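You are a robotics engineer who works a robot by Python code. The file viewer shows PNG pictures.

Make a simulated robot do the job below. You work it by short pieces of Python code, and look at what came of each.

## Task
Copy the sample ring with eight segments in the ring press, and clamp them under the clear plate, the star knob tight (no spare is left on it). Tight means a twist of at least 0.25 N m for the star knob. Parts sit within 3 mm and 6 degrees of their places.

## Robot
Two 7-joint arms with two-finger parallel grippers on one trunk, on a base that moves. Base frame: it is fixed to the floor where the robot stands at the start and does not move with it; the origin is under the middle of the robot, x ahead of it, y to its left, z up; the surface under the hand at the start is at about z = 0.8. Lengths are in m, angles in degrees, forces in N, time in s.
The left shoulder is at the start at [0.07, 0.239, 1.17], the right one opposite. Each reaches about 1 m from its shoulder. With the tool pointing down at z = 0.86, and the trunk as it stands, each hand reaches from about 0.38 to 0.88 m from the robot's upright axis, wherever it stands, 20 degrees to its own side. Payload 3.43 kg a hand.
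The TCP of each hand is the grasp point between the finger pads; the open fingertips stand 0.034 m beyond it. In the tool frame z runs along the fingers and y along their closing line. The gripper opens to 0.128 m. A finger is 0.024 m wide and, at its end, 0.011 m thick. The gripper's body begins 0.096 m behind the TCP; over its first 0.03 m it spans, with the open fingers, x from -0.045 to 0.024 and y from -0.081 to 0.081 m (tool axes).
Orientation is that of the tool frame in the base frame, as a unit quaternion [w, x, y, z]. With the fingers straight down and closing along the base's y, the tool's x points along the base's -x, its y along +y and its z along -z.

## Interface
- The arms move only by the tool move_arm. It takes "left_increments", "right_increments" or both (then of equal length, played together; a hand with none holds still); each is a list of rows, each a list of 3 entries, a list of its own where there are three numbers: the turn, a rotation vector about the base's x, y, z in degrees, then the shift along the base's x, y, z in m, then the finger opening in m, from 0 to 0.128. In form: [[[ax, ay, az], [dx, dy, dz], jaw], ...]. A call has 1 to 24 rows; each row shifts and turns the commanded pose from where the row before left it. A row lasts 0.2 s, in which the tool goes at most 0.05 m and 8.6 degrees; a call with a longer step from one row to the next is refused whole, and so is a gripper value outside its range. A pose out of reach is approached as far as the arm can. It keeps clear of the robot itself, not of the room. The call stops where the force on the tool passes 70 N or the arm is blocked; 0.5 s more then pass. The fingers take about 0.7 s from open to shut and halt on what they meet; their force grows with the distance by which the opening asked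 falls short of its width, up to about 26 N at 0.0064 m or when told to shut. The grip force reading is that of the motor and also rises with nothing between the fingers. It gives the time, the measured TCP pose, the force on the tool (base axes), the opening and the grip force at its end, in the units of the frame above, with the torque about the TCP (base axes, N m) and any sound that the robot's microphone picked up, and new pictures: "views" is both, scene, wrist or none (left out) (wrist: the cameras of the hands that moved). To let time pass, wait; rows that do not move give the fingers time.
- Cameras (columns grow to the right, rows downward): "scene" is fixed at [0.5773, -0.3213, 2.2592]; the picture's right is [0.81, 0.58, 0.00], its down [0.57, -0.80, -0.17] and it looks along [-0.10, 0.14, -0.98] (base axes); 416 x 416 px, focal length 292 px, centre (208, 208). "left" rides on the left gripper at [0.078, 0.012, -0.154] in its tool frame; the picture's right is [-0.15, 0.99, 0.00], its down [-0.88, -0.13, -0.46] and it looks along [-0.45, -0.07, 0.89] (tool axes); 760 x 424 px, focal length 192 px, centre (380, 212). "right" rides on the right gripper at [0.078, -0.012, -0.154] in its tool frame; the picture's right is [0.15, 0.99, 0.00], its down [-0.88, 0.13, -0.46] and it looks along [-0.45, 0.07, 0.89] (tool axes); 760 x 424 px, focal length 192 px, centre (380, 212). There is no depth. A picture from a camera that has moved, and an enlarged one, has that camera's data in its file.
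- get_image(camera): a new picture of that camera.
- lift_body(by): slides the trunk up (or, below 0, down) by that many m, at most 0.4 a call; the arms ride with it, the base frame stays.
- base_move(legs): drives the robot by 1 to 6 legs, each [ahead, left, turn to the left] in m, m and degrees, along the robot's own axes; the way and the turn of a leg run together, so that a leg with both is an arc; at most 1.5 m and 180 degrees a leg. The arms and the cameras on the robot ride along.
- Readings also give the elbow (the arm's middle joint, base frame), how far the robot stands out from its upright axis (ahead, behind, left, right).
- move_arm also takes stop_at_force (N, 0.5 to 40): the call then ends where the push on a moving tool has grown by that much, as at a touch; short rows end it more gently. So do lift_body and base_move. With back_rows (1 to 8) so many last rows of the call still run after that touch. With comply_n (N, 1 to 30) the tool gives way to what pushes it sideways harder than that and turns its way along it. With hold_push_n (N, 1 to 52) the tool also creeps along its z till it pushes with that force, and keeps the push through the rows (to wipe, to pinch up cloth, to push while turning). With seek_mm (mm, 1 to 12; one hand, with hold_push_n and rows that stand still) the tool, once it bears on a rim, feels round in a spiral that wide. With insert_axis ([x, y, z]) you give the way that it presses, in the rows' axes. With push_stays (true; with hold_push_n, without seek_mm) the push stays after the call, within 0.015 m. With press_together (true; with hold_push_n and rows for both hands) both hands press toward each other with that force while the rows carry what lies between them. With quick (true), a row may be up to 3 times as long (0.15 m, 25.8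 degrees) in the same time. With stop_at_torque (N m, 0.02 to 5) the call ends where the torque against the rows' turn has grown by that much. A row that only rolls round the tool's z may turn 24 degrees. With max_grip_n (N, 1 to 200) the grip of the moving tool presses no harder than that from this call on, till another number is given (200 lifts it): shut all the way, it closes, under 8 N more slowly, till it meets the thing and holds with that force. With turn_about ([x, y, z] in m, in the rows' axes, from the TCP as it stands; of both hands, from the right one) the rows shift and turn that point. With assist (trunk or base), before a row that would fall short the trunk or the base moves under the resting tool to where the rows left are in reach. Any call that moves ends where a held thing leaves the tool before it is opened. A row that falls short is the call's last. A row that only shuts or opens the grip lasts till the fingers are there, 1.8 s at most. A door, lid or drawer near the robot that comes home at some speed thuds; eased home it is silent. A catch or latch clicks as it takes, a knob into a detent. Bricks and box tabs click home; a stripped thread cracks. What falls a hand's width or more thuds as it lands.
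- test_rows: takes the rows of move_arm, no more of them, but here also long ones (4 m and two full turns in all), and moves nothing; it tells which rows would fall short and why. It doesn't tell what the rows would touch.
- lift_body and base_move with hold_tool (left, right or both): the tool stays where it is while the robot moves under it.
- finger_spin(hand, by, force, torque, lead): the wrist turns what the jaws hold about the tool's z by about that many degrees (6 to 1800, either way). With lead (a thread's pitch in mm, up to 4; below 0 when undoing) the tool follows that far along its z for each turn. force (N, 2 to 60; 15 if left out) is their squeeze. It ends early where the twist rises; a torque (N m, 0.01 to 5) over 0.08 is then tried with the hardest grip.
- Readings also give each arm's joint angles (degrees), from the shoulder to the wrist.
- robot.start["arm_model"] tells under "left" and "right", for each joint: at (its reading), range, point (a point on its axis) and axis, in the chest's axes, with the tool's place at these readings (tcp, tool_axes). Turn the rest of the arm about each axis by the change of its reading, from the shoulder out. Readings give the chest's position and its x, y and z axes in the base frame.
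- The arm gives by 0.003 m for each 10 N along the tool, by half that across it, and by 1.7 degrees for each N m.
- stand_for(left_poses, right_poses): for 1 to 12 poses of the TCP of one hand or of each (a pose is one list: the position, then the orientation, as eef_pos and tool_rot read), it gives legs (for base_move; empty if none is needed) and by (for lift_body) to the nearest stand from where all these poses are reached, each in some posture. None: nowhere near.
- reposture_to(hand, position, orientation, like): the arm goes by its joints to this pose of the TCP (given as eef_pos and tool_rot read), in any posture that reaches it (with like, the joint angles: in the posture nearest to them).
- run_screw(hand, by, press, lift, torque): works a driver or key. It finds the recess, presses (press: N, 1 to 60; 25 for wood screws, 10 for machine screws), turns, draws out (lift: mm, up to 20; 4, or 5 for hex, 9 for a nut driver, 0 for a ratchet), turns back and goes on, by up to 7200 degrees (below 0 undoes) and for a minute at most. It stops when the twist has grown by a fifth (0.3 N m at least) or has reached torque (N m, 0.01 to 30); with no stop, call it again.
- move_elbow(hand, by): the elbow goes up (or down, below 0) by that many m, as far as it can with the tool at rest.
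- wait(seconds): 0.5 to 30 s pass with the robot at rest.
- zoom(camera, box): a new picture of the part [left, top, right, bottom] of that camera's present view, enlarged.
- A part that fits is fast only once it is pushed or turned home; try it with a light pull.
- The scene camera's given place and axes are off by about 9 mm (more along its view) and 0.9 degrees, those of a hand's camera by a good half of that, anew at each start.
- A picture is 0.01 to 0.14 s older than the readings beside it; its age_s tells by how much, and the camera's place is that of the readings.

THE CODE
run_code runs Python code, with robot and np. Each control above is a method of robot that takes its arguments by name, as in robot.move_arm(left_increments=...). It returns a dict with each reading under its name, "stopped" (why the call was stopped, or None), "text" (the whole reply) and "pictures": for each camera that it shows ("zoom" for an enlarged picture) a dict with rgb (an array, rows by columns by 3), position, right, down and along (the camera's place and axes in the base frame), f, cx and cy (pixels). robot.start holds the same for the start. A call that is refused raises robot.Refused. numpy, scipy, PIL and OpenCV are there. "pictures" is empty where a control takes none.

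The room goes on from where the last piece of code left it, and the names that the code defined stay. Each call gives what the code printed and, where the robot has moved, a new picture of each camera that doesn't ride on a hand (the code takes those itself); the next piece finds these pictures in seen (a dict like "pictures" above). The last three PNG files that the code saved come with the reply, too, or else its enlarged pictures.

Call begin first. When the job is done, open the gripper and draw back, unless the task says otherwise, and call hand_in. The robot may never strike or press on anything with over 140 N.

Request:
begin()

```text
The code runs in /workdir/runs/start0.
time: 0.0
left_eef_pos: [0.608, 0.0395, 1.0761]
left_tool_rot: [0.0, 0.0, 1.0, 0.001]
left_ft_force: [1.5, 0.2, -0.1]
left_moment: [-0.02, -0.02, -0.04]
left_grip_width: 0.1277
left_grip_force: 0.1
left_joint angles: [94.6, 17.7, -74.1, 90.7, -85.4, 107.1, -105.7]
left_elbow: [0.4849, 0.3439, 1.2112]
right_eef_pos: [0.4448, -0.386, 1.1581]
right_tool_rot: [-0.001, 0.0, 1.0, 0.001]
right_ft_force: [1.1, 0.3, -0.2]
right_moment: [0.01, 0.0, 0.03]
right_grip_width: 0.128
right_grip_force: 0.1
right_joint angles: [-12.6, 128.0, 25.3, 118.0, -53.1, 80.3, -142.4]
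right_elbow: [0.1607, -0.5696, 1.4276]
trunk travel left (down, up): [-0.65, 0.29]
robot x, y, heading: [-0.0012, -0.0001, 0.0]
stands out: [0.657, 0.299, 0.414, 0.659]
chest position: [0.0053, -0.0026, 1.1692]
chest axes: [[1.0, 0.0, -0.0037], [0.0, 1.0, 0.0013], [0.0037, -0.0013, 1.0]]
at 0 s; pictures: scene
```

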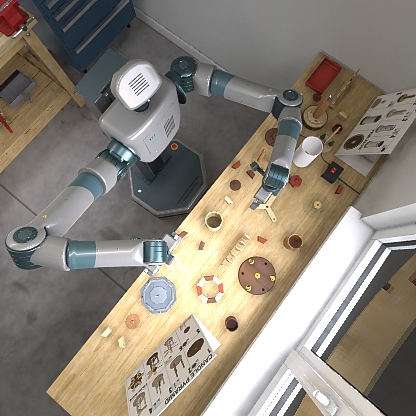

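```python
from PIL import Image
import json
print(robot.start.keys())
def save(p,name):
    Image.fromarray(np.asarray(p['rgb']).astype(np.uint8)).save(name)
r=robot.zoom(camera='scene',box=[120,190,300,370]); save(r['pictures']['zoom'],'z1.png')
for h in ['left','right']:
    r=robot.get_image(camera=h); print(r['text']); save(r['pictures'][h],h+'.png')
```

```text
dict_keys(['stopped', 'text', 'time', 'left_eef_pos', 'left_tool_rot', 'left_ft_force', 'left_moment', 'left_grip_width', 'left_grip_force', 'left_joint angles', 'left_elbow', 'right_eef_pos', 'right_tool_rot', 'right_ft_force', 'right_moment', 'right_grip_width', 'right_grip_force', 'right_joint angles', 'right_elbow', 'trunk travel left (down, up)', 'robot x, y, heading', 'stands out', 'chest position', 'chest axes', 'pictures', 'arm_model'])
taken
taken
at 0 s; pictures: z1.png, left.png, right.png
```

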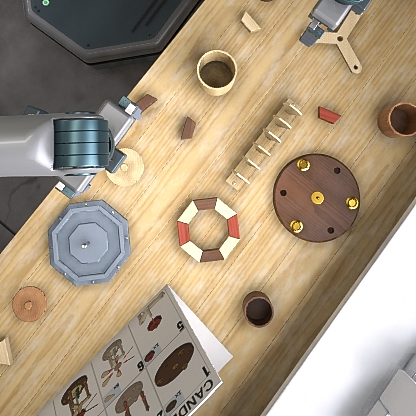

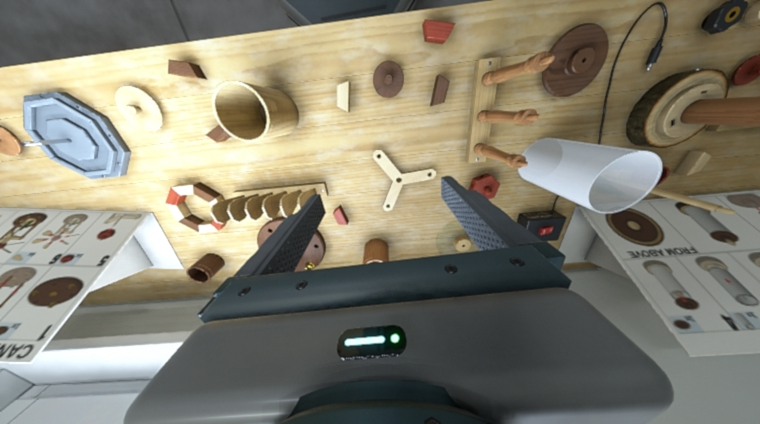

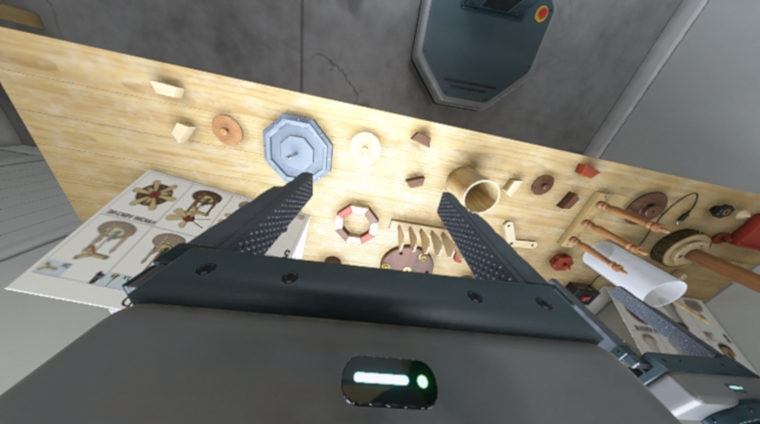

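```python
def zoom(cam,box,name=None):
    r=robot.zoom(camera=cam,box=box); p=r['pictures']['zoom']
    if name: save(p,name)
    return p
p=zoom('scene',[125,260,195,330],'z1.png'); print({k:v for k,v in p.items() if k!='rgb'}, p['rgb'].shape)
p=zoom('scene',[175,255,245,325],'z2.png')
p=zoom('scene',[85,290,155,360],'z3.png')
print(robot.start['pictures']['scene'].keys())
print({k:v for k,v in robot.start['pictures']['scene'].items() if k!='rgb'})
print(robot.start['arm_model'])
```

```text
{'position': array([ 0.5773, -0.3213,  2.2592]), 'right': array([0.8125, 0.583 , 0.    ]), 'down': array([ 0.5741, -0.8   , -0.1744]), 'along': array([-0.1017,  0.1417, -0.9847]), 'f': 1733.4, 'cx': 493.3, 'cy': -309.0, 'age_s': 0.047} (416, 416, 3)
dict_keys(['position', 'right', 'down', 'along', 'f', 'cx', 'cy', 'age_s', 'rgb'])
{'position': array([ 0.5773, -0.3213,  2.2592]), 'right': array([0.8125, 0.583 , 0.    ]), 'down': array([ 0.5741, -0.8   , -0.1744]), 'along': array([-0.1017,  0.1417, -0.9847]), 'f': 291.7, 'cx': 208.0, 'cy': 208.0, 'age_s': 0.047}
{'left': {'at': [94.56, 17.72, -74.12, 90.68, -85.39, 107.11, -105.75], 'range': [[-66.0, 170.0], [-23.0, 147.0], [-147.0, 147.0], [2.0, 144.0], [-164.0, 164.0], [-115.0, 115.0], [-172.0, 172.0]], 'point': [[0.0657, 0.1648, 0.0004], [0.0657, 0.2409, 0.0003], [0.1877, 0.28, 0.0104], [0.4811, 0.3414, 0.0438], [0.54, 0.252, 0.0785], [0.5989, 0.0415, 0.1465], [0.5993, 0.0415, 0.0915]], 'axis': [[0.0, -1.0, 0.0013], [-0.0832, 0.0013, 0.9965], [-0.9493, -0.3044, -0.0789], [0.163, -0.2618, -0.9512], [-0.2576, 0.9194, -0.2972], [0.9624, 0.2714, 0.0057], [-0.0063, 0.0015, 1.0]], 'slides': [False, False, False, False, False, False, False], 'tcp': [0.6004, 0.0412, -0.0895], 'tool_axes': [[-1.0, 0.0, -0.0063], [0.0, 1.0, -0.0015], [0.0063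, -0.0015, -1.0]]}, 'right': {'at': [-12.58, 127.99, 25.3, 118.0, -53.14, 80.34, -142.39], 'range': [[-66.0, 170.0], [-23.0, 147.0], [-147.0, 147.0], [2.0, 144.0], [-164.0, 164.0], [-115.0, 115.0], [-172.0, 172.0]], 'point': [[0.0657, -0.1618, 0.0008], [0.0657, -0.238, 0.0009], [0.0826, -0.3392, 0.0783], [0.1533, -0.5667, 0.2633], [0.2559, -0.5205, 0.2651], [0.4348, -0.3827, 0.2277], [0.4352, -0.3827, 0.1727]], 'axis': [[0.0, -1.0, 0.0013], [-0.9768, 0.0003, 0.2141], [0.1318, -0.7874, 0.6022], [-0.2649, 0.5574, 0.7868], [0.7816, 0.602, -0.1634], [-0.6108, 0.7918, -0.0042], [0.0061, -0.0006, -1.0]], 'slides': [False, False, False, False, False, False, False], 'tcp': [0.4363, -0.3829, -0.0083], 'tool_axes': [[-1.0, -0.0007, -0.0061], [-0.0006, 1.0, -0.0006], [0.0061, -0.0006, -1.0]]}}
at 0 s; pictures: z1.png, z2.png, z3.png
```

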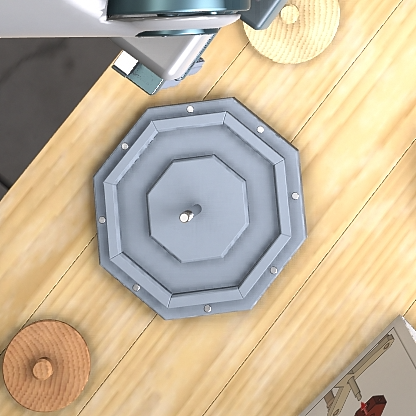

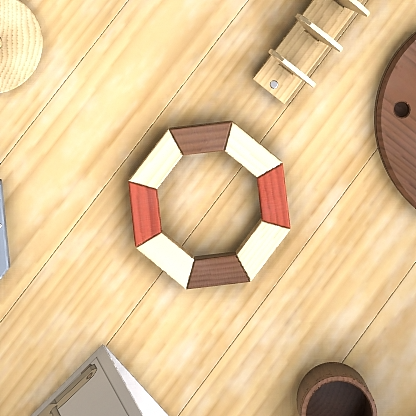

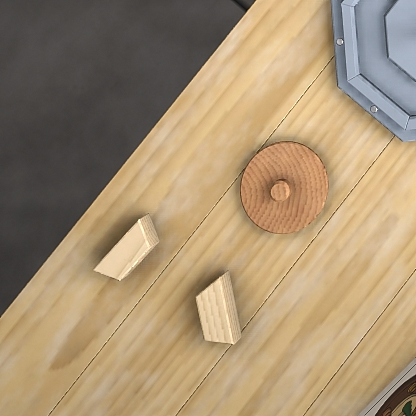

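```python
p=zoom('scene',[170,180,270,280],'z1.png')
p=zoom('scene',[220,120,320,220],'z2.png')
p=zoom('scene',[280,50,390,160],'z3.png')
```

```text
at 0 s; pictures: z1.png, z2.png, z3.png
```

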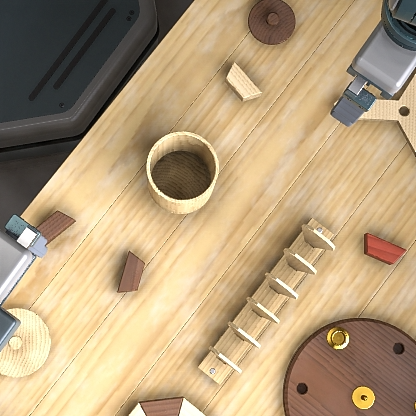

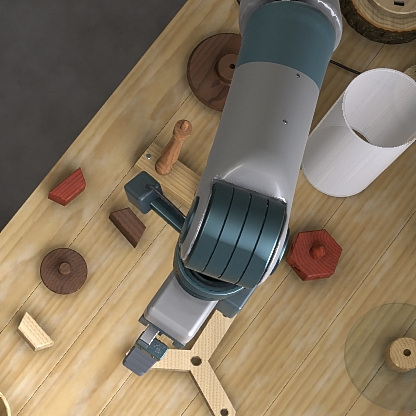

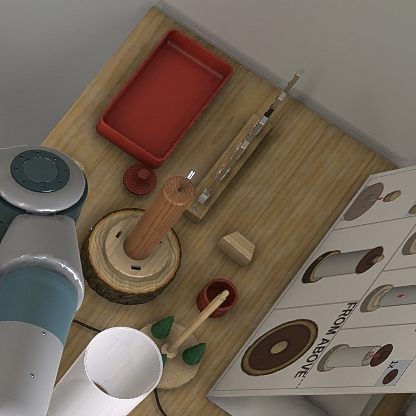

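```python
import cv2
from scipy.spatial.transform import Rotation as R
def ray(p,u,v):
    d=np.array(p['along'])+np.array(p['right'])*(u-p['cx'])/p['f']+np.array(p['down'])*(v-p['cy'])/p['f']
    return d
def bp(p,u,v,z):
    d=ray(p,u,v); o=np.array(p['position']); return o+d*(z-o[2])/d[2]
def proj(p,X):
    X=np.asarray(X,float)-np.array(p['position'])
    w=X@np.array(p['along'])
    return np.stack([p['cx']+p['f']*(X@np.array(p['right']))/w, p['cy']+p['f']*(X@np.array(p['down']))/w],-1)
def ortho(p,x0,x1,y0,y1,z,res):
    # picture: up = +x, left = +y
    xs=np.arange(x1,x0,-res); ys=np.arange(y1,y0,-res)
    X=np.stack(list(np.meshgrid(xs,ys,indexing='ij'))+[np.full((len(xs),len(ys)),z)],-1)
    uv=proj(p,X).astype(np.float32)-0.5
    im=cv2.remap(np.asarray(p['rgb']).astype(np.uint8),uv[...,0],uv[...,1],cv2.INTER_CUBIC)
    H,W=p['rgb'].shape[:2]
    m=(uv[...,0]>=0)&(uv[...,0]<W-1)&(uv[...,1]>=0)&(uv[...,1]<H-1)
    return im,m
def grid(im,x0,x1,y0,y1,res,step):
    im=im.copy()
    for x in np.arange(np.ceil(x0/step)*step,x1,step):
        r=int(round((x1-x)/res)); cv2.line(im,(0,r),(12,r),(0,0,255),1); cv2.putText(im,'%.2f'%x,(14,r+4),0,0.4,(0,0,255),1)
        for y in np.arange(np.ceil(y0/step)*step,y1,step):
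            c=int(round((y1-y)/res)); cv2.drawMarker(im,(c,r),(0,0,255),cv2.MARKER_CROSS,5,1)
    for y in np.arange(np.ceil(y0/step)*step,y1,step):
        c=int(round((y1-y)/res)); cv2.line(im,(c,0),(c,12),(0,0,255),1); cv2.putText(im,'%.2f'%y,(c-15,24),0,0.4,(0,0,255),1)
    return im
def scenemap(x0=0.25,x1=1.05,y0=-1.15,y1=0.95,z=0.8,res=0.00125):
    out=None
    base=robot.start['pictures']['scene']
    cs=proj(base,[[x,y,z] for x in (x0,x1) for y in (y0,y1)])
    for u in range(0,416,100):
        for v in range(0,416,100):
            b=[min(u,312),min(v,312),min(u,312)+104,min(v,312)+104]
            c=[bp(base,a,bb,z) for a in (b[0],b[2]) for bb in (b[1],b[3])]; c=np.array(c)
            if c[:,0].max()<x0 or c[:,0].min()>x1 or c[:,1].max()<y0 or c[:,1].min()>y1: continue
            p=zoom('scene',b)
            im,m=ortho(p,x0,x1,y0,y1,z,res)
            if out is None: out=np.zeros_like(im)
            out[m]=im[m]
    return out
m=scenemap()
Image.fromarray(grid(m,0.25,1.05,-1.15,0.95,0.00125,0.1)).save('map.png')
```

```text
at 0 s; pictures: map.png
```

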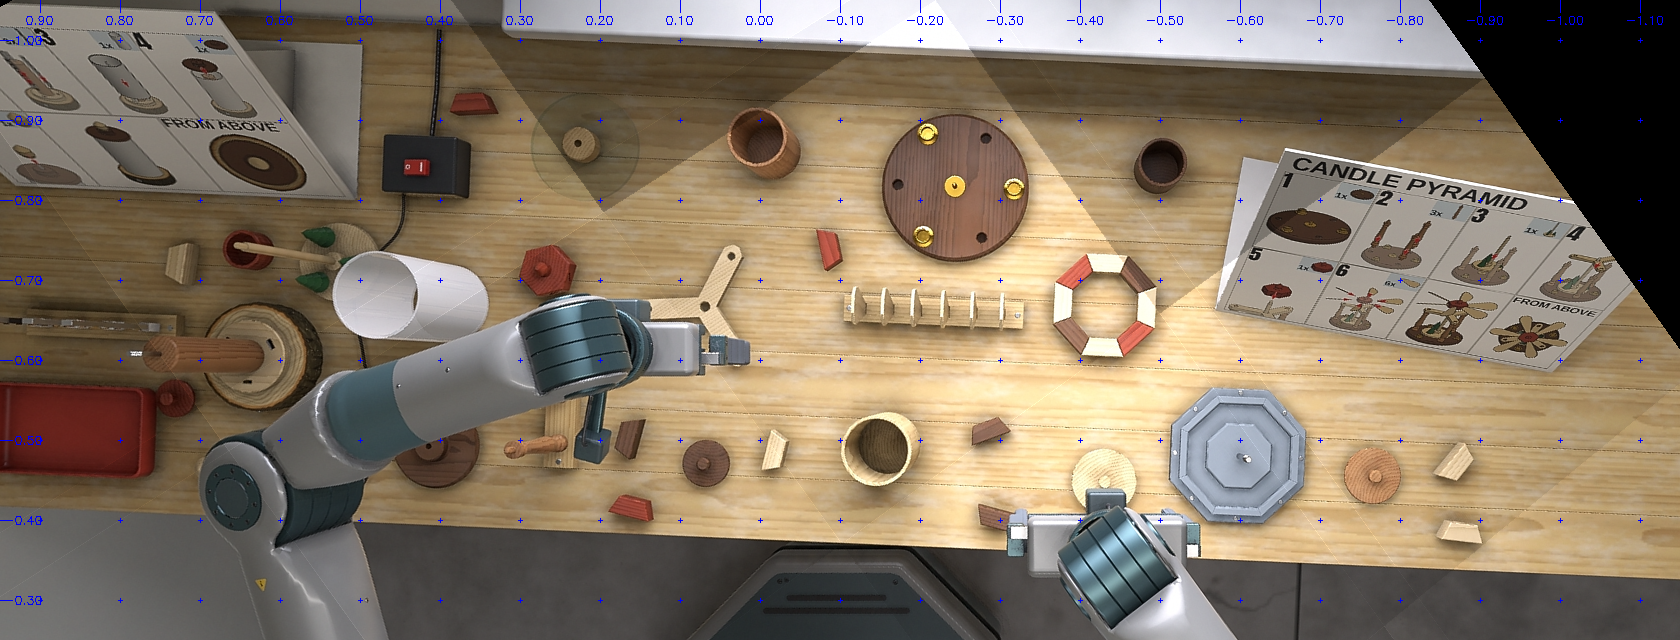

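```python
import time
p=zoom('left',[640,0,760,100],'z1.png'); print(p['rgb'].shape,{k:v for k,v in p.items() if k!='rgb'})
p=zoom('left',[10,70,150,190],'z2.png')
p=zoom('right',[240,105,370,195],'z3.png')
```

```text
(424, 760, 3) {'position': array([0.5303, 0.0507, 1.2291]), 'right': array([0.1455, 0.9893, 0.001 ]), 'down': array([ 0.8814, -0.13  ,  0.454 ]), 'along': array([ 0.4494, -0.0652, -0.891 ]), 'f': 813.1, 'cx': -851.2, 'cy': 898.9, 'age_s': 0.05}
at 0 s; pictures: z1.png, z2.png, z3.png
```

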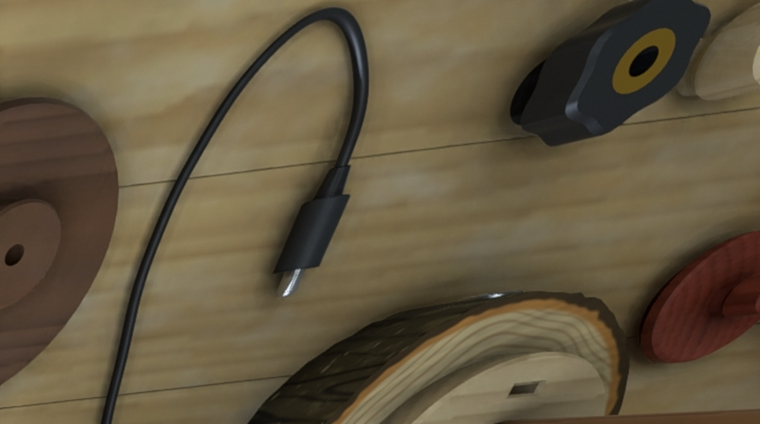

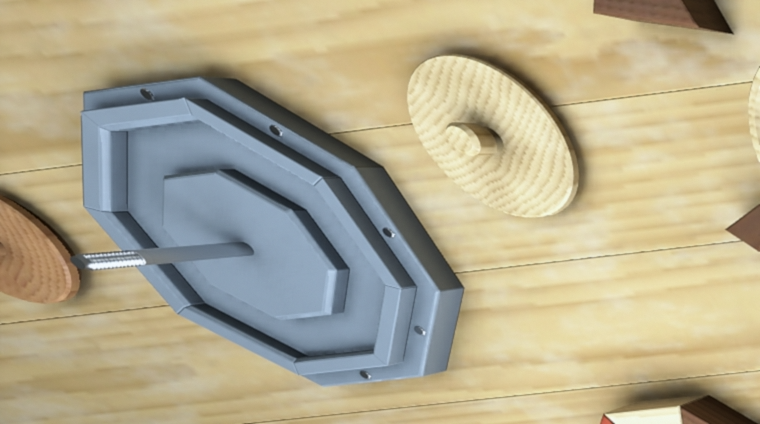

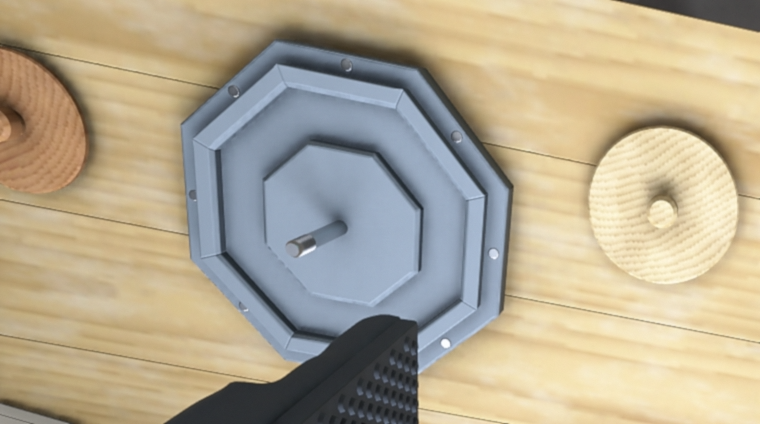

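```python
R0=R.from_quat([0,1,0,0])  # x,y,z,w
def q2R(q): return R.from_quat([q[1],q[2],q[3],q[0]])
def R2q(r):
    q=r.as_quat(); return [float(q[3]),float(q[0]),float(q[1]),float(q[2])]
def Ryaw(yaw,tilt=None):
    r=R.from_euler('z',yaw,degrees=True)*R0
    return r
S={'last':robot.start,'jaw':{'left':0.128,'right':0.128}}
def upd(r):
    if 'left_eef_pos' in r and 'right_eef_pos' in r: S['last']=r
    else:
        d=dict(S['last']); d.update(r); S['last']=d
    return r
def pose(h):
    r=S['last']; return np.array(r[h+'_eef_pos'],float), q2R(r[h+'_tool_rot'])
def yaw_of(rot):
    m=(rot*R0.inv()).as_matrix(); return np.degrees(np.arctan2(m[1,0],m[0,0]))
def brief(h):
    r=S['last']; p,rot=pose(h)
    print(h,'t=%.1f'%r['time'],'pos',np.round(p,4),'yaw %.1f'%yaw_of(rot),'z-axis',np.round(rot.as_matrix()[:,2],3),'F',r[h+'_ft_force'],'M',r[h+'_moment'],'w',r[h+'_grip_width'],'gf',r[h+'_grip_force'],'J',r[h+'_joint angles'],'stopped:',r.get('stopped'))
def mkrows(dp,rv,jaw,step=0.04,ang=8.0,minn=1):
    n=int(max(minn,np.ceil(np.linalg.norm(dp)/step),np.ceil(np.linalg.norm(rv)/ang)))
    return [[[float(a) for a in np.array(rv)/n],[float(a) for a in np.array(dp)/n],float(jaw)] for _ in range(n)]
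def play(h,rows,**kw):
    r=None
    for i in range(0,len(rows),24):
        r=upd(robot.move_arm(**{h+'_increments':rows[i:i+24]},**kw))
        if r['stopped']: print('STOPPED',r['stopped']); break
    S['jaw'][h]=rows[-1][2]
    return r
def rows_to(h,pos=None,yaw=None,jaw=None,rot=None,step=0.04,ang=8.0,dyaw=None):
    p,r=pose(h)
    if jaw is None: jaw=S['jaw'][h]
    dp=np.zeros(3) if pos is None else np.array(pos,float)-p
    if yaw is not None: rot=Ryaw(yaw)
    rv=np.zeros(3) if rot is None else (rot*r.inv()).as_rotvec(degrees=True)
    return mkrows(dp,rv,jaw,step,ang)
def goto(h,pos=None,yaw=None,jaw=None,rot=None,step=0.04,ang=8.0,quiet=False,**kw):
    rows=rows_to(h,pos,yaw,jaw,rot,step,ang)
    r=play(h,rows,**kw)
    if not quiet: brief(h)
    return r
def test(h,pos=None,yaw=None,rot=None):
    rows=rows_to(h,pos,yaw,None,rot,step=0.2,ang=30)
    r=robot.test_rows(**{h+'_increments':rows}); print(r['text']); return r
test('right',[0.48,-0.6,1.02],0)
r=goto('right',[0.48,-0.6,1.05],0)
print(r['text'])
r=robot.get_image(camera='right'); print(r.keys()); save(r['pictures']['right'],'right.png')
```

```text
every row is in reach
right t=2.2 pos [ 0.4793 -0.6     1.0498] yaw 0.0 z-axis [-0.002  0.002 -1.   ] F [0.8, 0.5, 0.4] M [-0.04, 0.01, 0.02] w 0.128 gf 0.0 J [-14.8, 110.2, 12.8, 98.3, -71.1, 84.4, -167.8] stopped: None
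time: 2.2
left_eef_pos: [0.6088, 0.0392, 1.0768]
left_tool_rot: [0.0, 0.0, 1.0, 0.001]
left_ft_force: [0.0, 0.4, 0.5]
left_moment: [-0.02, -0.01, -0.04]
left_grip_width: 0.1277
left_grip_force: 0.1
left_joint angles: [94.6, 17.8, -74.1, 90.7, -85.3, 107.2, -105.8]
left_elbow: [0.4825, 0.3385, 1.2093]
right_eef_pos: [0.4793, -0.6, 1.0498]
right_tool_rot: [-0.001, 0.0, 1.0, 0.001]
right_ft_force: [0.8, 0.5, 0.4]
right_moment: [-0.04, 0.01, 0.02]
right_grip_width: 0.128
right_grip_force: 0.0
right_joint angles: [-14.8, 110.2, 12.8, 98.3, -71.1, 84.4, -167.8]
right_elbow: [0.1426, -0.6387, 1.3111]
right joints allow a turn about the tool's z of: [360.0, 0.0]
trunk travel left (down, up): [-0.65, 0.29]
robot x, y, heading: [-0.0012, -0.0001, 0.0]
stands out: [0.657, 0.299, 0.415, 0.717]
chest position: [0.0053, -0.0031, 1.1692]
chest axes: [[1.0, 0.0, -0.0037], [0.0, 1.0, 0.0017], [0.0037, -0.0017, 1.0]]
dict_keys(['stopped', 'text', 'taken', 'pictures'])
at 2 s; pictures: scene, right.png
```

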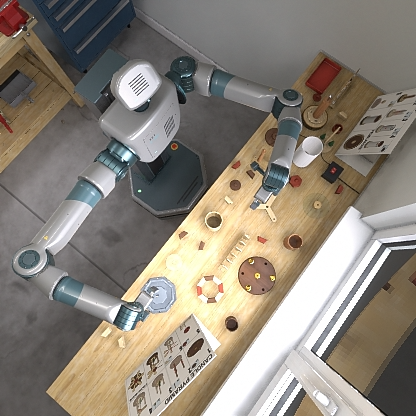

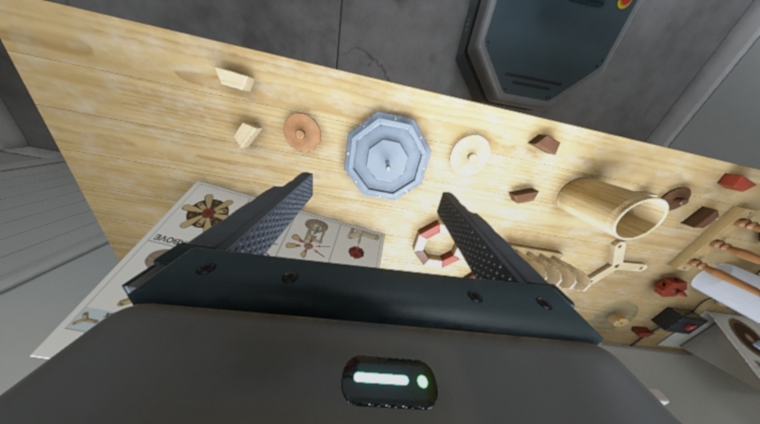

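```python
def hires(h,rows=3,cols=(0,1,2,3)):
    p0=robot.get_image(camera=h)['pictures'][h]
    big=cv2.resize(np.asarray(p0['rgb']).astype(np.uint8),None,fx=4,fy=4,interpolation=cv2.INTER_CUBIC)
    f=None
    for j in range(rows):
        for i in cols:
            p=zoom(h,[190*i,106*j,190*(i+1),106*(j+1)])
            big[424*j:424*(j+1),760*i:760*(i+1)]=p['rgb']
            assert abs(p['cx']-(1520-760*i))<0.2 and abs(p['cy']-(848-424*j))<0.2,(p['cx'],p['cy'])
            f=p['f']
    tp,tr=pose(h)
    out=dict(rgb=big,f=f,cx=1520.,cy=848.,position=np.array(p0['position']),right=np.array(p0['right']),down=np.array(p0['down']),along=np.array(p0['along']),tcp=tp,trot=tr,hand=h,jaw=S['last'][h+'_grip_width'])
    return out
t=time.time()
V=[]
upd(robot.wait(seconds=0.5))
V.append(hires('right')); print(time.time()-t, V[0]['f'])
for pos,yaw in [([0.48,-0.6,0.96],-10),([0.48,-0.6,0.96],-60),([0.48,-0.6,0.96],-120),([0.48,-0.6,0.96],-180)]:
    goto('right',pos,yaw); upd(robot.wait(seconds=0.5)); V.append(hires('right'))
print(time.time()-t)
Image.fromarray(V[1]['rgb'][:1000,760:2280]).save('a.png')
Image.fromarray(V[4]['rgb'][:1000,760:2280]).save('b.png')
```

```text
13.500387907028198 767.0
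right t=4.7 pos [ 0.478  -0.6001  0.9609] yaw -9.9 z-axis [ 0.002  0.002 -1.   ] F [0.0, -0.8, -0.3] M [0.01, -0.02, 0.01] w 0.128 gf 0.1 J [-21.3, 107.0, 9.5, 101.5, -76.6, 74.6, -155.8] stopped: None
right t=7.1 pos [ 0.4805 -0.5989  0.9604] yaw -59.9 z-axis [-0.002  0.001 -1.   ] F [-0.3, -0.6, -0.3] M [0.03, -0.01, 0.01] w 0.128 gf 0.1 J [-21.6, 111.0, 5.7, 100.5, -72.8, 70.2, -107.5] stopped: None
right t=9.7 pos [ 0.4807 -0.6002  0.9574] yaw -120.0 z-axis [-0.008  0.002 -1.   ] F [0.0, 1.3, 0.1] M [-0.05, 0.0, 0.01] w 0.128 gf 0.1 J [-21.1, 116.6, -0.8, 100.7, -67.6, 63.9, -49.7] stopped: None
right t=12.3 pos [ 0.4802 -0.5999  0.9619] yaw 179.8 z-axis [-0.004 -0.01  -1.   ] F [0.4, -0.3, 0.5] M [-0.02, 0.01, -0.02] w 0.128 gf 0.0 J [-22.0, 124.7, -8.4, 101.1, -59.5, 55.0, 6.1] stopped: None
71.69521450996399
at 13 s; pictures: scene, a.png, b.png
```

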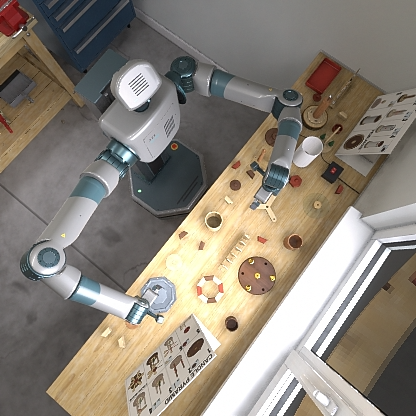

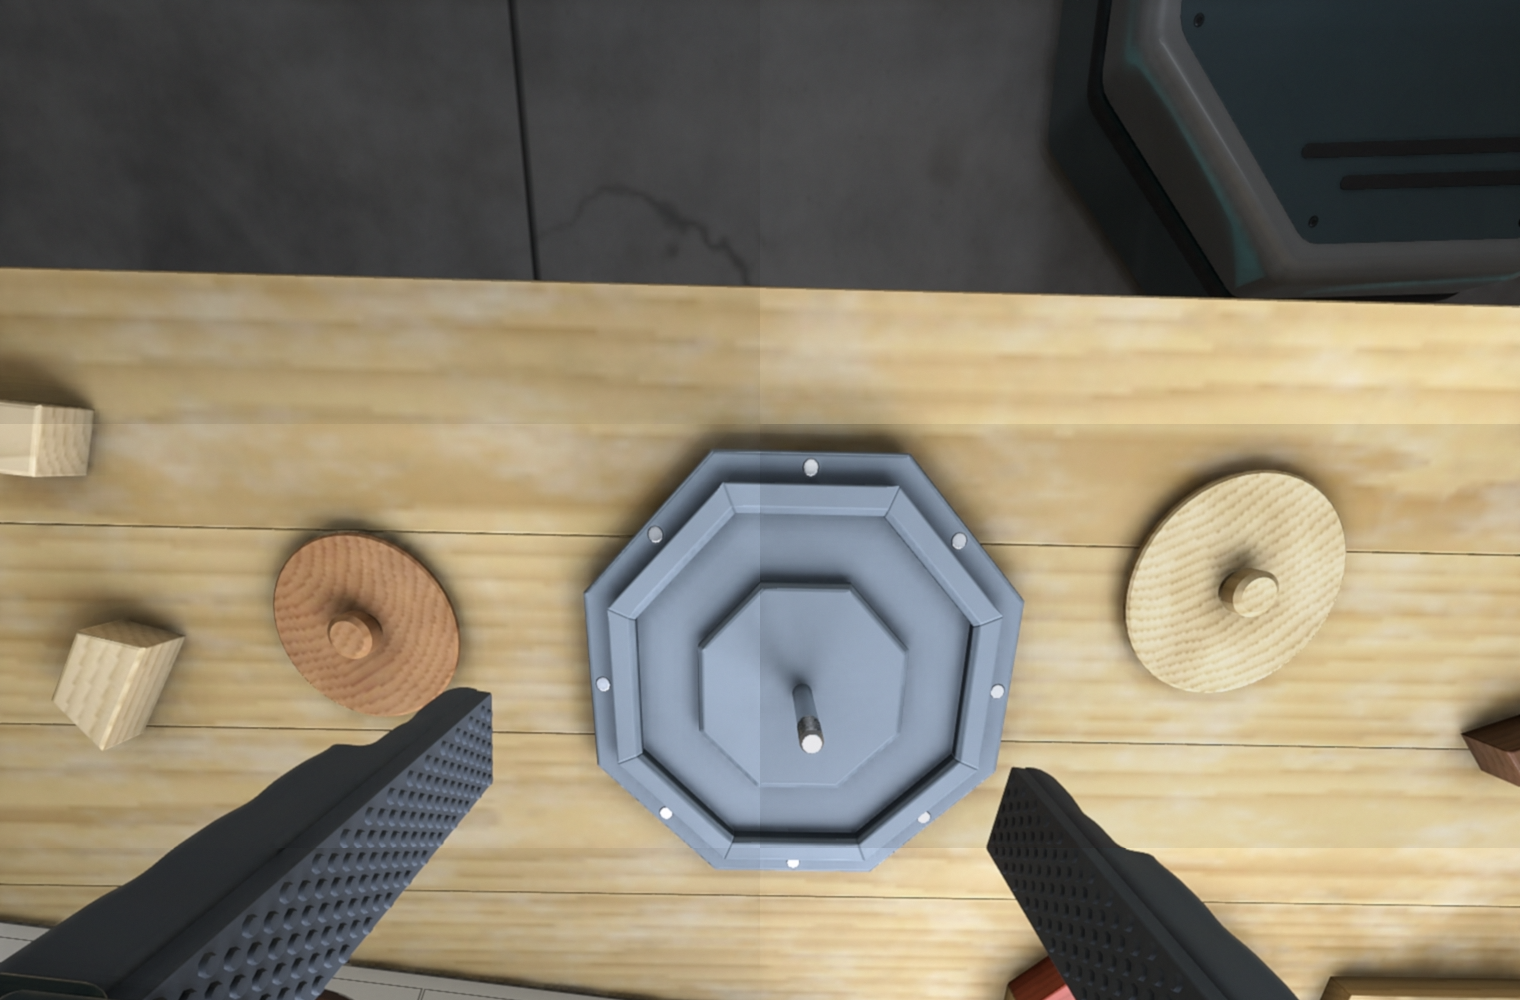

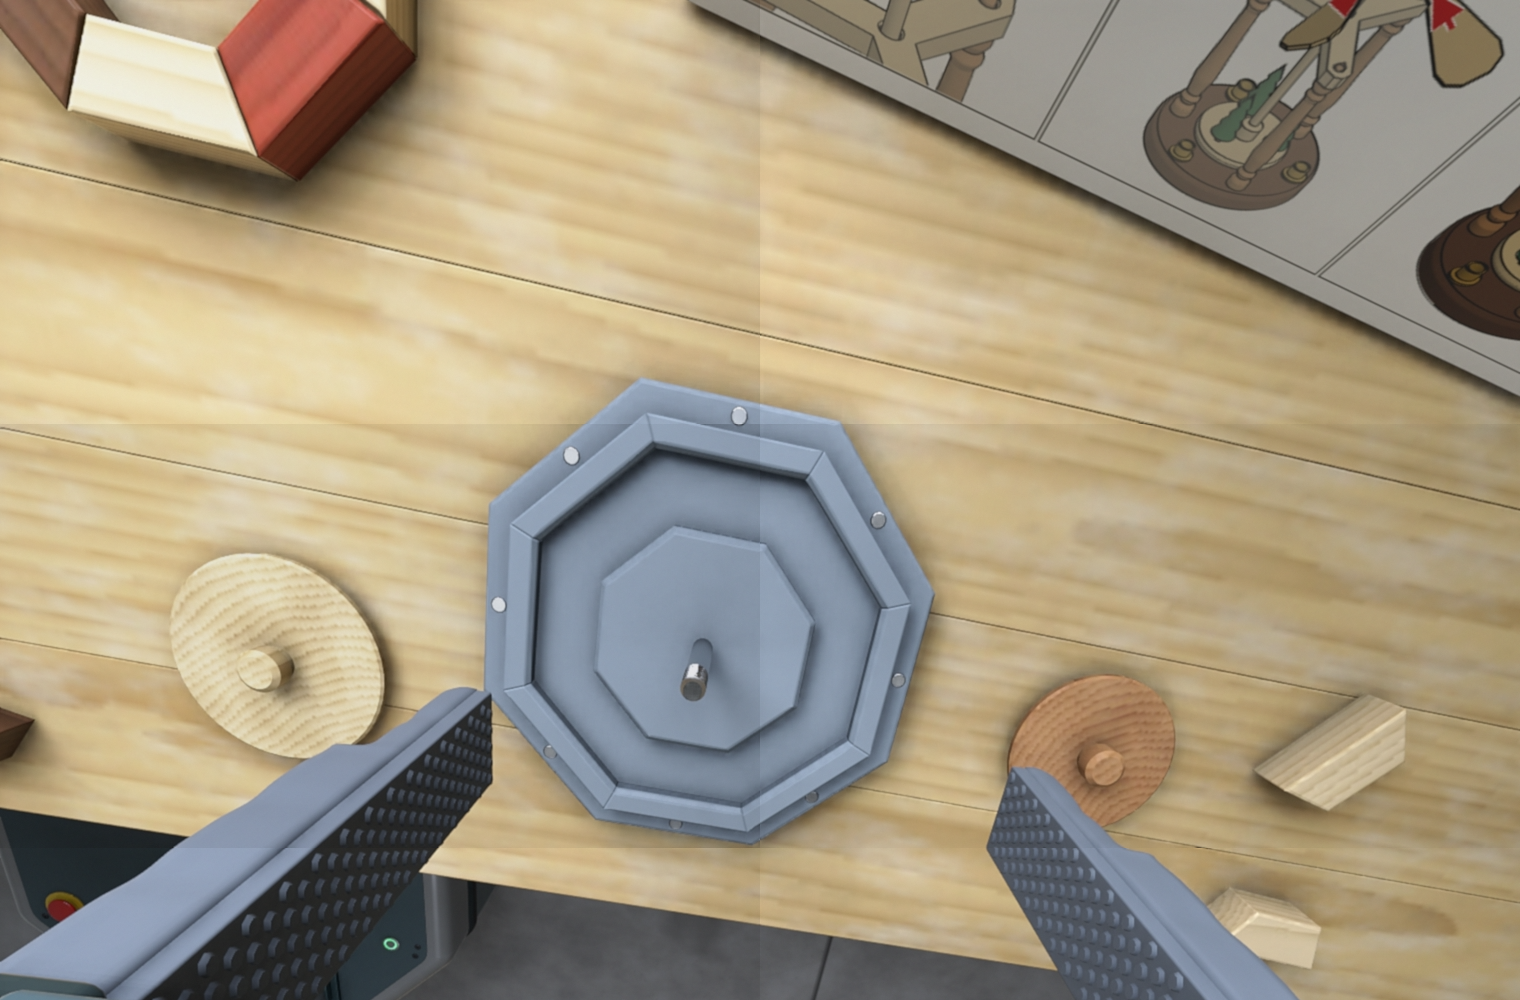

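```python
for pos,yaw in [([0.45,-0.75,0.95],-120),([0.45,-0.78,0.92],-30),([0.52,-0.45,0.98],-40),([0.52,-0.45,0.93],-100)]:
    goto('right',pos,yaw); upd(robot.wait(seconds=0.5)); V.append(hires('right'))
ims=[]
for v in V[1:9:2]:
    im,m=ortho(v,0.33,0.73,-0.95,-0.3,0.8,0.001); im[~m]=0; ims.append(im)
Image.fromarray(np.vstack([np.hstack(ims[:2]),np.hstack(ims[2:])])).save('a.png')
```

```text
right t=15.4 pos [ 0.449  -0.7489  0.949 ] yaw -119.9 z-axis [-0.005  0.004 -1.   ] F [-0.1, -0.2, -0.2] M [0.01, 0.01, 0.02] w 0.128 gf 0.1 J [-16.3, 107.8, -6.0, 79.6, -68.0, 71.7, -72.5] stopped: None
right t=19.5 pos [ 0.4518 -0.7795  0.9207] yaw -30.3 z-axis [-0.002 -0.001 -1.   ] F [0.2, -0.6, 0.2] M [-0.03, 0.01, 0.0] w 0.128 gf 0.1 J [-26.4, 102.1, 7.2, 72.9, -73.5, 74.6, -165.6] stopped: None
right t=23.1 pos [ 0.5186 -0.449   0.9817] yaw -39.5 z-axis [ 0.008  0.004 -1.   ] F [0.1, 0.5, 0.3] M [-0.01, 0.01, 0.02] w 0.128 gf 0.0 J [-33.6, 125.5, 18.2, 111.4, -67.8, 61.6, -108.5] stopped: None
right t=25.6 pos [ 0.5216 -0.4518  0.9275] yaw -100.3 z-axis [-0.001  0.007 -1.   ] F [-1.0, -0.3, -0.2] M [-0.02, 0.02, 0.0] w 0.128 gf 0.0 J [-37.9, 132.4, 9.4, 110.7, -64.7, 48.0, -50.6] stopped: None
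at 26 s; pictures: scene, a.png
```

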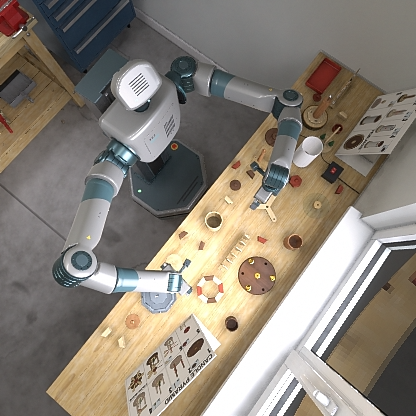

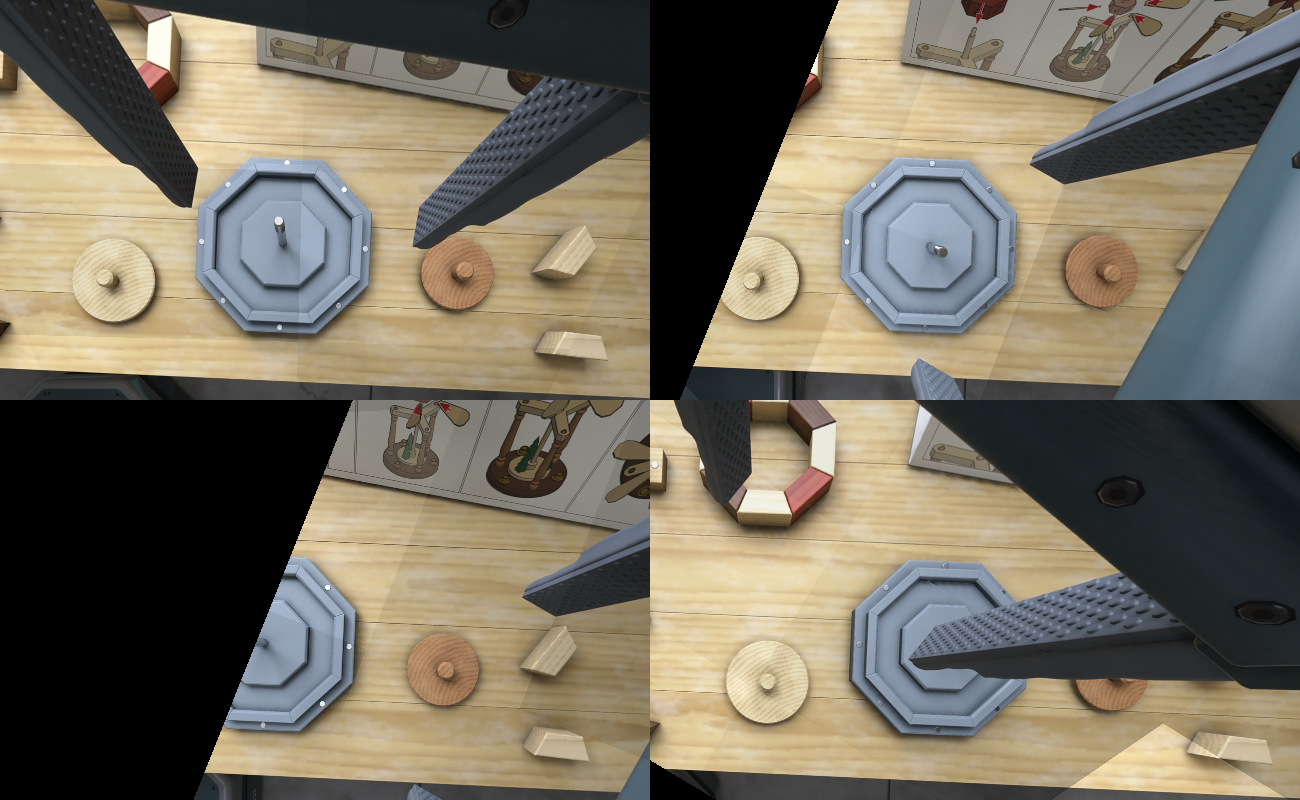

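```python
from scipy.optimize import least_squares
CAL={'right':np.zeros(6),'left':np.zeros(6)}
def camR(p):
    M=np.stack([p['right'],p['down'],p['along']],1); U,_,Vt=np.linalg.svd(M); return U@Vt
def corr(p,h=None,c=None):
    h=h or p.get('hand')
    c=CAL[h] if c is None else c
    M=camR(p); M2=M@R.from_rotvec(c[:3]).as_matrix()
    q=dict(p); q['position']=np.array(p['position'])+M@c[3:6]; q['right'],q['down'],q['along']=M2.T
    return q
def hp(im):
    g=np.log(cv2.cvtColor(im,cv2.COLOR_RGB2GRAY).astype(np.float32)+10)
    return cv2.GaussianBlur(g,(0,0),1.0)-cv2.GaussianBlur(g,(0,0),7)
def woodmask(im):
    hsv=cv2.cvtColor(im,cv2.COLOR_RGB2HSV)
    return (hsv[...,0]>15)&(hsv[...,0]<30)&(hsv[...,1]>35)&(hsv[...,2]>90)
def matches(Vs,box,z,res=0.0005,hw=30,sr=22,thr=0.7):
    x0,x1,y0,y1=box; O=[]
    for v in Vs:
        im,m=ortho(corr(v),x0,x1,y0,y1,z,res)
        m=m&(cv2.blur(woodmask(im).astype(np.float32),(5,5))>0.5)
        O.append((hp(im),cv2.erode(m.astype(np.uint8),np.ones((2*hw+9,2*hw+9),np.uint8))>0))
    out=[]
    H,W=O[0][0].shape
    for i in range(len(Vs)):
        for j in range(i+1,len(Vs)):
            ci,cj=corr(Vs[i]),corr(Vs[j])
            for r in range(hw+sr,H-hw-sr,40):
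                for c in range(hw+sr,W-hw-sr,40):
                    if not(O[i][1][r,c] and O[j][1][r,c]): continue
                    T=O[i][0][r-hw:r+hw+1,c-hw:c+hw+1]; I=O[j][0][r-hw-sr:r+hw+sr+1,c-hw-sr:c+hw+sr+1]
                    s=cv2.matchTemplate(I,T,cv2.TM_CCOEFF_NORMED); a,b=np.unravel_index(s.argmax(),s.shape)
                    if s[a,b]<thr or min(a,b)<1 or max(a,b)>2*sr-1: continue
                    da=(s[a-1,b]-s[a+1,b])/(2*(s[a-1,b]-2*s[a,b]+s[a+1,b])); db=(s[a,b-1]-s[a,b+1])/(2*(s[a,b-1]-2*s[a,b]+s[a,b+1]))
                    Xi=[x1-r*res,y1-c*res,z]; Xj=[x1-(r+a+da-sr)*res,y1-(c+b+db-sr)*res,z]
                    out.append((i,j,*proj(ci,Xi),*proj(cj,Xj)))
    return np.array(out)
def bpv(p,uv,z):
    uv=np.atleast_2d(uv); d=p['along'][None]+np.outer((uv[:,0]-p['cx'])/p['f'],p['right'])+np.outer((uv[:,1]-p['cy'])/p['f'],p['down'])
    o=np.array(p['position']); return o+d*((z-o[2])/d[:,2])[:,None]
def fitcal(Vs,M,h,z0):
    def res(x):
        cs=[corr(v,h,x[:6]) for v in Vs]; A=np.zeros((len(M),3)); B=A.copy()
        for k,c in enumerate(cs):
            m=M[:,0]==k
            if m.any(): A[m]=bpv(c,M[m,2:4],x[6])
            m=M[:,1]==k
            if m.any(): B[m]=bpv(c,M[m,4:6],x[6])
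        return np.r_[((A-B)[:,:2]*1000).ravel(),x[:3]/0.01,x[3:6]/0.005]
    s=least_squares(res,np.r_[CAL[h],z0],loss='soft_l1',f_scale=0.3,x_scale=0.001)
    r=s.fun[:-6].reshape(-1,2)
    print('rot deg',np.degrees(s.x[:3]).round(3),'pos mm',(s.x[3:6]*1000).round(2),'z',s.x[6].round(4),'n',len(M),'med',np.median(np.abs(r),0).round(3))
    return s.x,r
ZT=0.8
for it in range(2):
    M=matches(V,(0.36,0.70,-0.98,-0.2),ZT,sr=26 if it==0 else 10)
    x,r=fitcal(V,M,'right',ZT); CAL['right']=x[:6]; ZT=x[6]
for i in range(len(V)):
    m=M[:,0]==i; m2=M[:,1]==i
    rr=np.vstack([r[m],-r[m2]]); print(i,len(rr),np.median(rr,0).round(2))
```

```text
rot deg [0.31  0.135 0.042] pos mm [  1.92 -30.46  75.02] z 0.7237 n 2511 med [0.478 1.167]
rot deg [0.338 0.174 0.037] pos mm [  1.72 -26.04  66.9 ] z 0.733 n 2302 med [0.472 1.029]
0 656 [-0.14  0.98]
1 619 [-1.33 -0.9 ]
2 450 [ 0.45 -1.27]
3 358 [-0.6  -0.68]
4 744 [0.1  0.18]
5 276 [-0.05  1.34]
6 477 [ 0.25 -0.16]
7 649 [0.3  0.27]
8 375 [-0.07  0.2 ]
at 26 s; pictures: none, as the robot has not moved
```

```python
def Rt(yaw,ax,ang): return R.from_rotvec(np.array(ax,float)*ang,degrees=True)*Ryaw(yaw)
for pos,rot in [([0.50,-0.50,0.97],Rt(-90,[1,0,0],25)),([0.50,-0.60,0.97],Rt(-90,[1,0,0],-25)),([0.50,-0.55,0.97],Rt(-60,[0,1,0],-25)),([0.48,-0.55,0.97],Rt(-60,[0,1,0],22))]:
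    rr=test('right',pos,rot=rot)
    if 'every row' not in rr['text']: continue
    goto('right',pos,rot=rot); upd(robot.wait(seconds=0.5)); V.append(hires('right'))
goto('right',[0.48,-0.55,0.97],-60)
print(len(V))
```

```text
every row is in reach
right t=27.5 pos [ 0.4998 -0.4983  0.9698] yaw -89.8 z-axis [ 0.007  0.424 -0.906] F [0.1, -0.2, 0.3] M [0.0, -0.03, -0.02] w 0.128 gf 0.1 J [-30.0, 109.4, 14.9, 98.3, -48.8, 67.4, -86.0] stopped: None
every row is in reach
right t=30.0 pos [ 0.5002 -0.6017  0.9686] yaw -90.3 z-axis [-0.003 -0.424 -0.906] F [-0.3, 0.1, -0.3] M [0.01, 0.04, -0.01] w 0.128 gf 0.1 J [-30.2, 132.0, -0.7, 109.8, -87.6, 59.4, -53.4] stopped: None
every row is in reach
right t=32.7 pos [ 0.5019 -0.5501  0.9704] yaw -62.2 z-axis [ 0.421 -0.001 -0.907] F [0.0, 0.9, -0.2] M [0.04, 0.0, 0.03] w 0.128 gf 0.1 J [-0.8, 112.8, -16.9, 119.2, -91.8, 42.0, -88.1] stopped: None
every row is in reach
right t=35.5 pos [ 0.4785 -0.5526  0.9697] yaw -62.1 z-axis [-0.372  0.005 -0.928] F [0.0, 0.0, 0.1] M [-0.02, -0.01, 0.0] w 0.128 gf 0.0 J [-39.4, 128.7, 9.6, 92.1, -52.9, 78.4, -112.2] stopped: None
right t=37.9 pos [ 0.4793 -0.5479  0.9708] yaw -59.7 z-axis [-0.003 -0.005 -1.   ] F [0.9, 0.5, -0.2] M [0.01, -0.01, -0.01] w 0.128 gf 0.1 J [-21.5, 120.0, 1.0, 107.8, -67.9, 61.5, -102.0] stopped: None
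13
at 38 s; pictures: scene, 234_zoom.png, 235_zoom.png, 236_zoom.png
```

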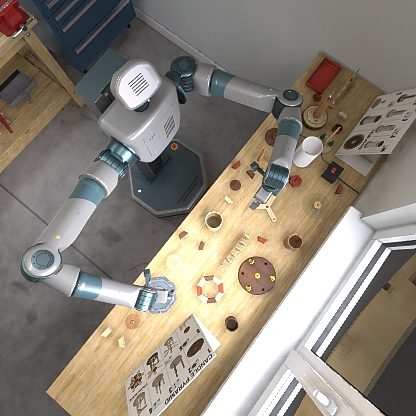

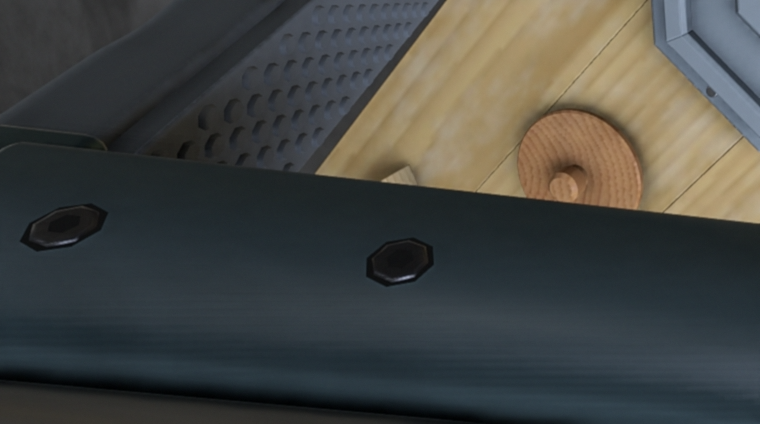

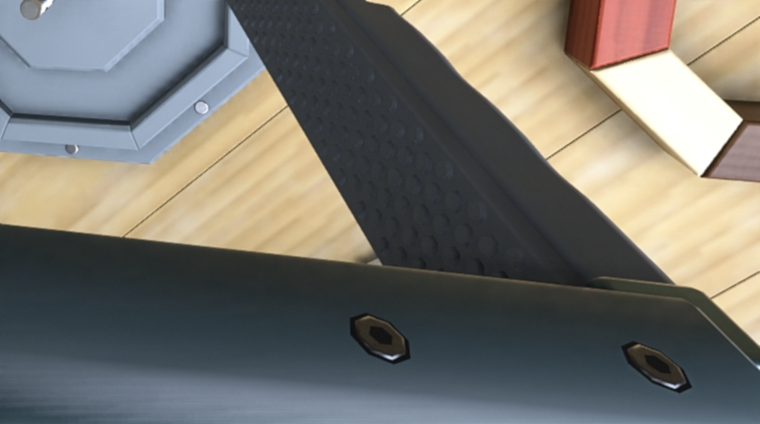

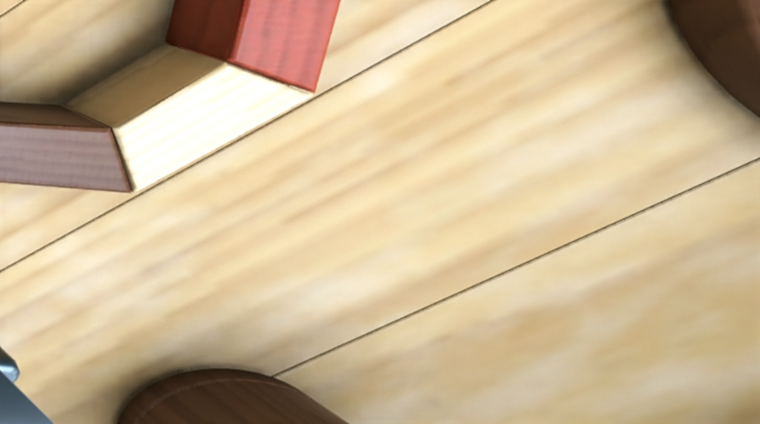

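```python
def corr(p,h=None,c=None,e=None):
    h=h or p.get('hand')
    c=CAL[h] if c is None else c
    M=camR(p); M2=M@R.from_rotvec(c[:3]).as_matrix()
    pos=np.array(p['position'])+M@c[3:6]
    if e is None: e=p.get('err')
    if e is not None:
        E=R.from_rotvec(e[:3]).as_matrix(); M2=E@M2; pos=p['tcp']+E@(pos-p['tcp'])+e[3:6]
    q=dict(p); q['position']=pos; q['right'],q['down'],q['along']=M2.T
    return q
def fitcal(Vs,M,h,z0,sr=0.003,sp=0.0007,fixcal=False,fixz=False):
    n=len(Vs); idx=[(M[:,0]==k,M[:,1]==k) for k in range(n)]
    w=np.array([1/0.3,1/0.6])/np.sqrt(max(1,len(M)/(40.*n)))
    c0=CAL[h].copy()
    def res(x):
        A=np.zeros((len(M),3)); B=A.copy(); e=x[7:].reshape(n,6)
        for k,v in enumerate(Vs):
            c=corr(v,h,x[:6],e[k])
            if idx[k][0].any(): A[idx[k][0]]=bpv(c,M[idx[k][0],2:4],x[6])
            if idx[k][1].any(): B[idx[k][1]]=bpv(c,M[idx[k][1],4:6],x[6])
        d=(A-B)[:,:2]*1000
        res.d=d
        d=d/np.array([0.3,0.6]); d=np.sign(d)*np.sqrt(np.log1p(d*d))/np.sqrt(max(1,len(M)/(40.*n)))
        pr=np.r_[x[:3]/0.01,x[3:6]/0.004] if not fixcal else (x[:6]-c0)/1e-6
        return np.r_[d.ravel(),pr,(x[6]-z0)/(1e-6 if fixz else 0.05),(e[:,:3]/sr).ravel(),(e[:,3:]/sp).ravel()]
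    x0=np.r_[CAL[h],z0,np.concatenate([v.get('err',np.zeros(6)) for v in Vs])]
    s=least_squares(res,x0,x_scale=0.001,max_nfev=60)
    res(s.x)
    sd=np.sqrt(np.diag(np.linalg.inv(s.jac.T@s.jac)))
    print('rot deg',np.degrees(s.x[:3]).round(3),'pos mm',(s.x[3:6]*1000).round(2),'z',s.x[6].round(4),'n',len(M),'med',np.median(np.abs(res.d),0).round(3),'sd',(sd[:7]*1000).round(2))
    for k,v in enumerate(Vs): v['err']=s.x[7:].reshape(n,6)[k]
    return s.x
CAL['right']=np.zeros(6); ZT=0.8
for it in range(3):
    M=matches(V,(0.36,0.70,-0.98,-0.2),ZT,sr=26 if it==0 else 10)
    x=fitcal(V,M,'right',ZT); CAL['right']=x[:6]; ZT=x[6]
for v in V: print(np.degrees(v['err'][:3]).round(2),(v['err'][3:]*1000).round(2))
```

```text
rot deg [ 0.281  0.286 -0.006] pos mm [1.27 4.31 7.52] z 0.801 n 5159 med [0.059 0.424] sd [0.99 1.28 1.8  0.37 0.53 0.82 1.02]
rot deg [0.285 0.256 0.052] pos mm [1.29 4.34 7.43] z 0.8011 n 4822 med [0.033 0.249] sd [0.98 1.27 1.81 0.37 0.52 0.81 1.01]
rot deg [0.285 0.259 0.047] pos mm [1.29 4.35 7.47] z 0.801 n 4857 med [0.034 0.254] sd [0.98 1.27 1.81 0.37 0.52 0.81 1.01]
[-0.03 -0.02  0.01] [ 0.01 -1.34 -0.29]
[-0.03 -0.06  0.01] [1.26 0.43 0.13]
[0.12 0.06 0.05] [-0.03  1.07 -0.88]
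[ 0.05 -0.05 -0.11] [-0.25  0.61  0.42]
[-0.01 -0.05 -0.04] [-0.44 -0.57  0.79]
[-0.09  0.03  0.05] [-0.08 -0.69 -0.14]
[-0.04 -0.01 -0.  ] [-0.22  0.52  0.13]
[ 0.    0.04 -0.06] [ 0.05 -0.58  0.5 ]
[ 0.02 -0.01  0.07] [-0.19 -0.28 -0.99]
[-0.07  0.03 -0.05] [ 0.22  0.1  -0.32]
[-0.03 -0.02  0.01] [ 0.1   0.05 -0.14]
[0.06 0.04 0.04] [-0.09  0.9   0.1 ]
[ 0.03 -0.03  0.06] [-0.34 -0.21  0.68]
at 38 s; pictures: none, as the robot has not moved
```

```python
v=V[1]; c=corr(v,e=np.zeros(6))
for sx in (-1,1):
    for sy in (-1,1):
        X=v['tcp']+v['trot'].apply([0.012*sx,0.064*sy,0.034]); print(sx,sy,proj(c,X).round(1),proj(v,X).round(1))
def tri(obs):
    A=np.zeros((3,3)); b=np.zeros(3)
    for p,u,v_ in obs:
        d=ray(p,u,v_); d/=np.linalg.norm(d); P=np.eye(3)-np.outer(d,d); A+=P; b+=P@p['position']
    X=np.linalg.solve(A,b)
    return X,[np.round(proj(p,X)-[u,v_],1).tolist() for p,u,v_ in obs]
ims=[]
for k in (1,4,6,9):
    im,m=ortho(corr(V[k]),0.385,0.585,-0.69,-0.49,0.82,0.0003); im[~m]=0; ims.append(im)
Image.fromarray(np.vstack([np.hstack(ims[:2]),np.hstack(ims[2:])])).save('a.png')
```

```text
-1 -1 [1256.7  787.3] [1274.8  802. ]
-1 1 [1741.4  852.3] [1741.9  864.3]
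1 -1 [1256.2  696.3] [1275.   715.6]
1 1 [1767.6  768.9] [1767.2  784.8]
at 38 s; pictures: a.png
```

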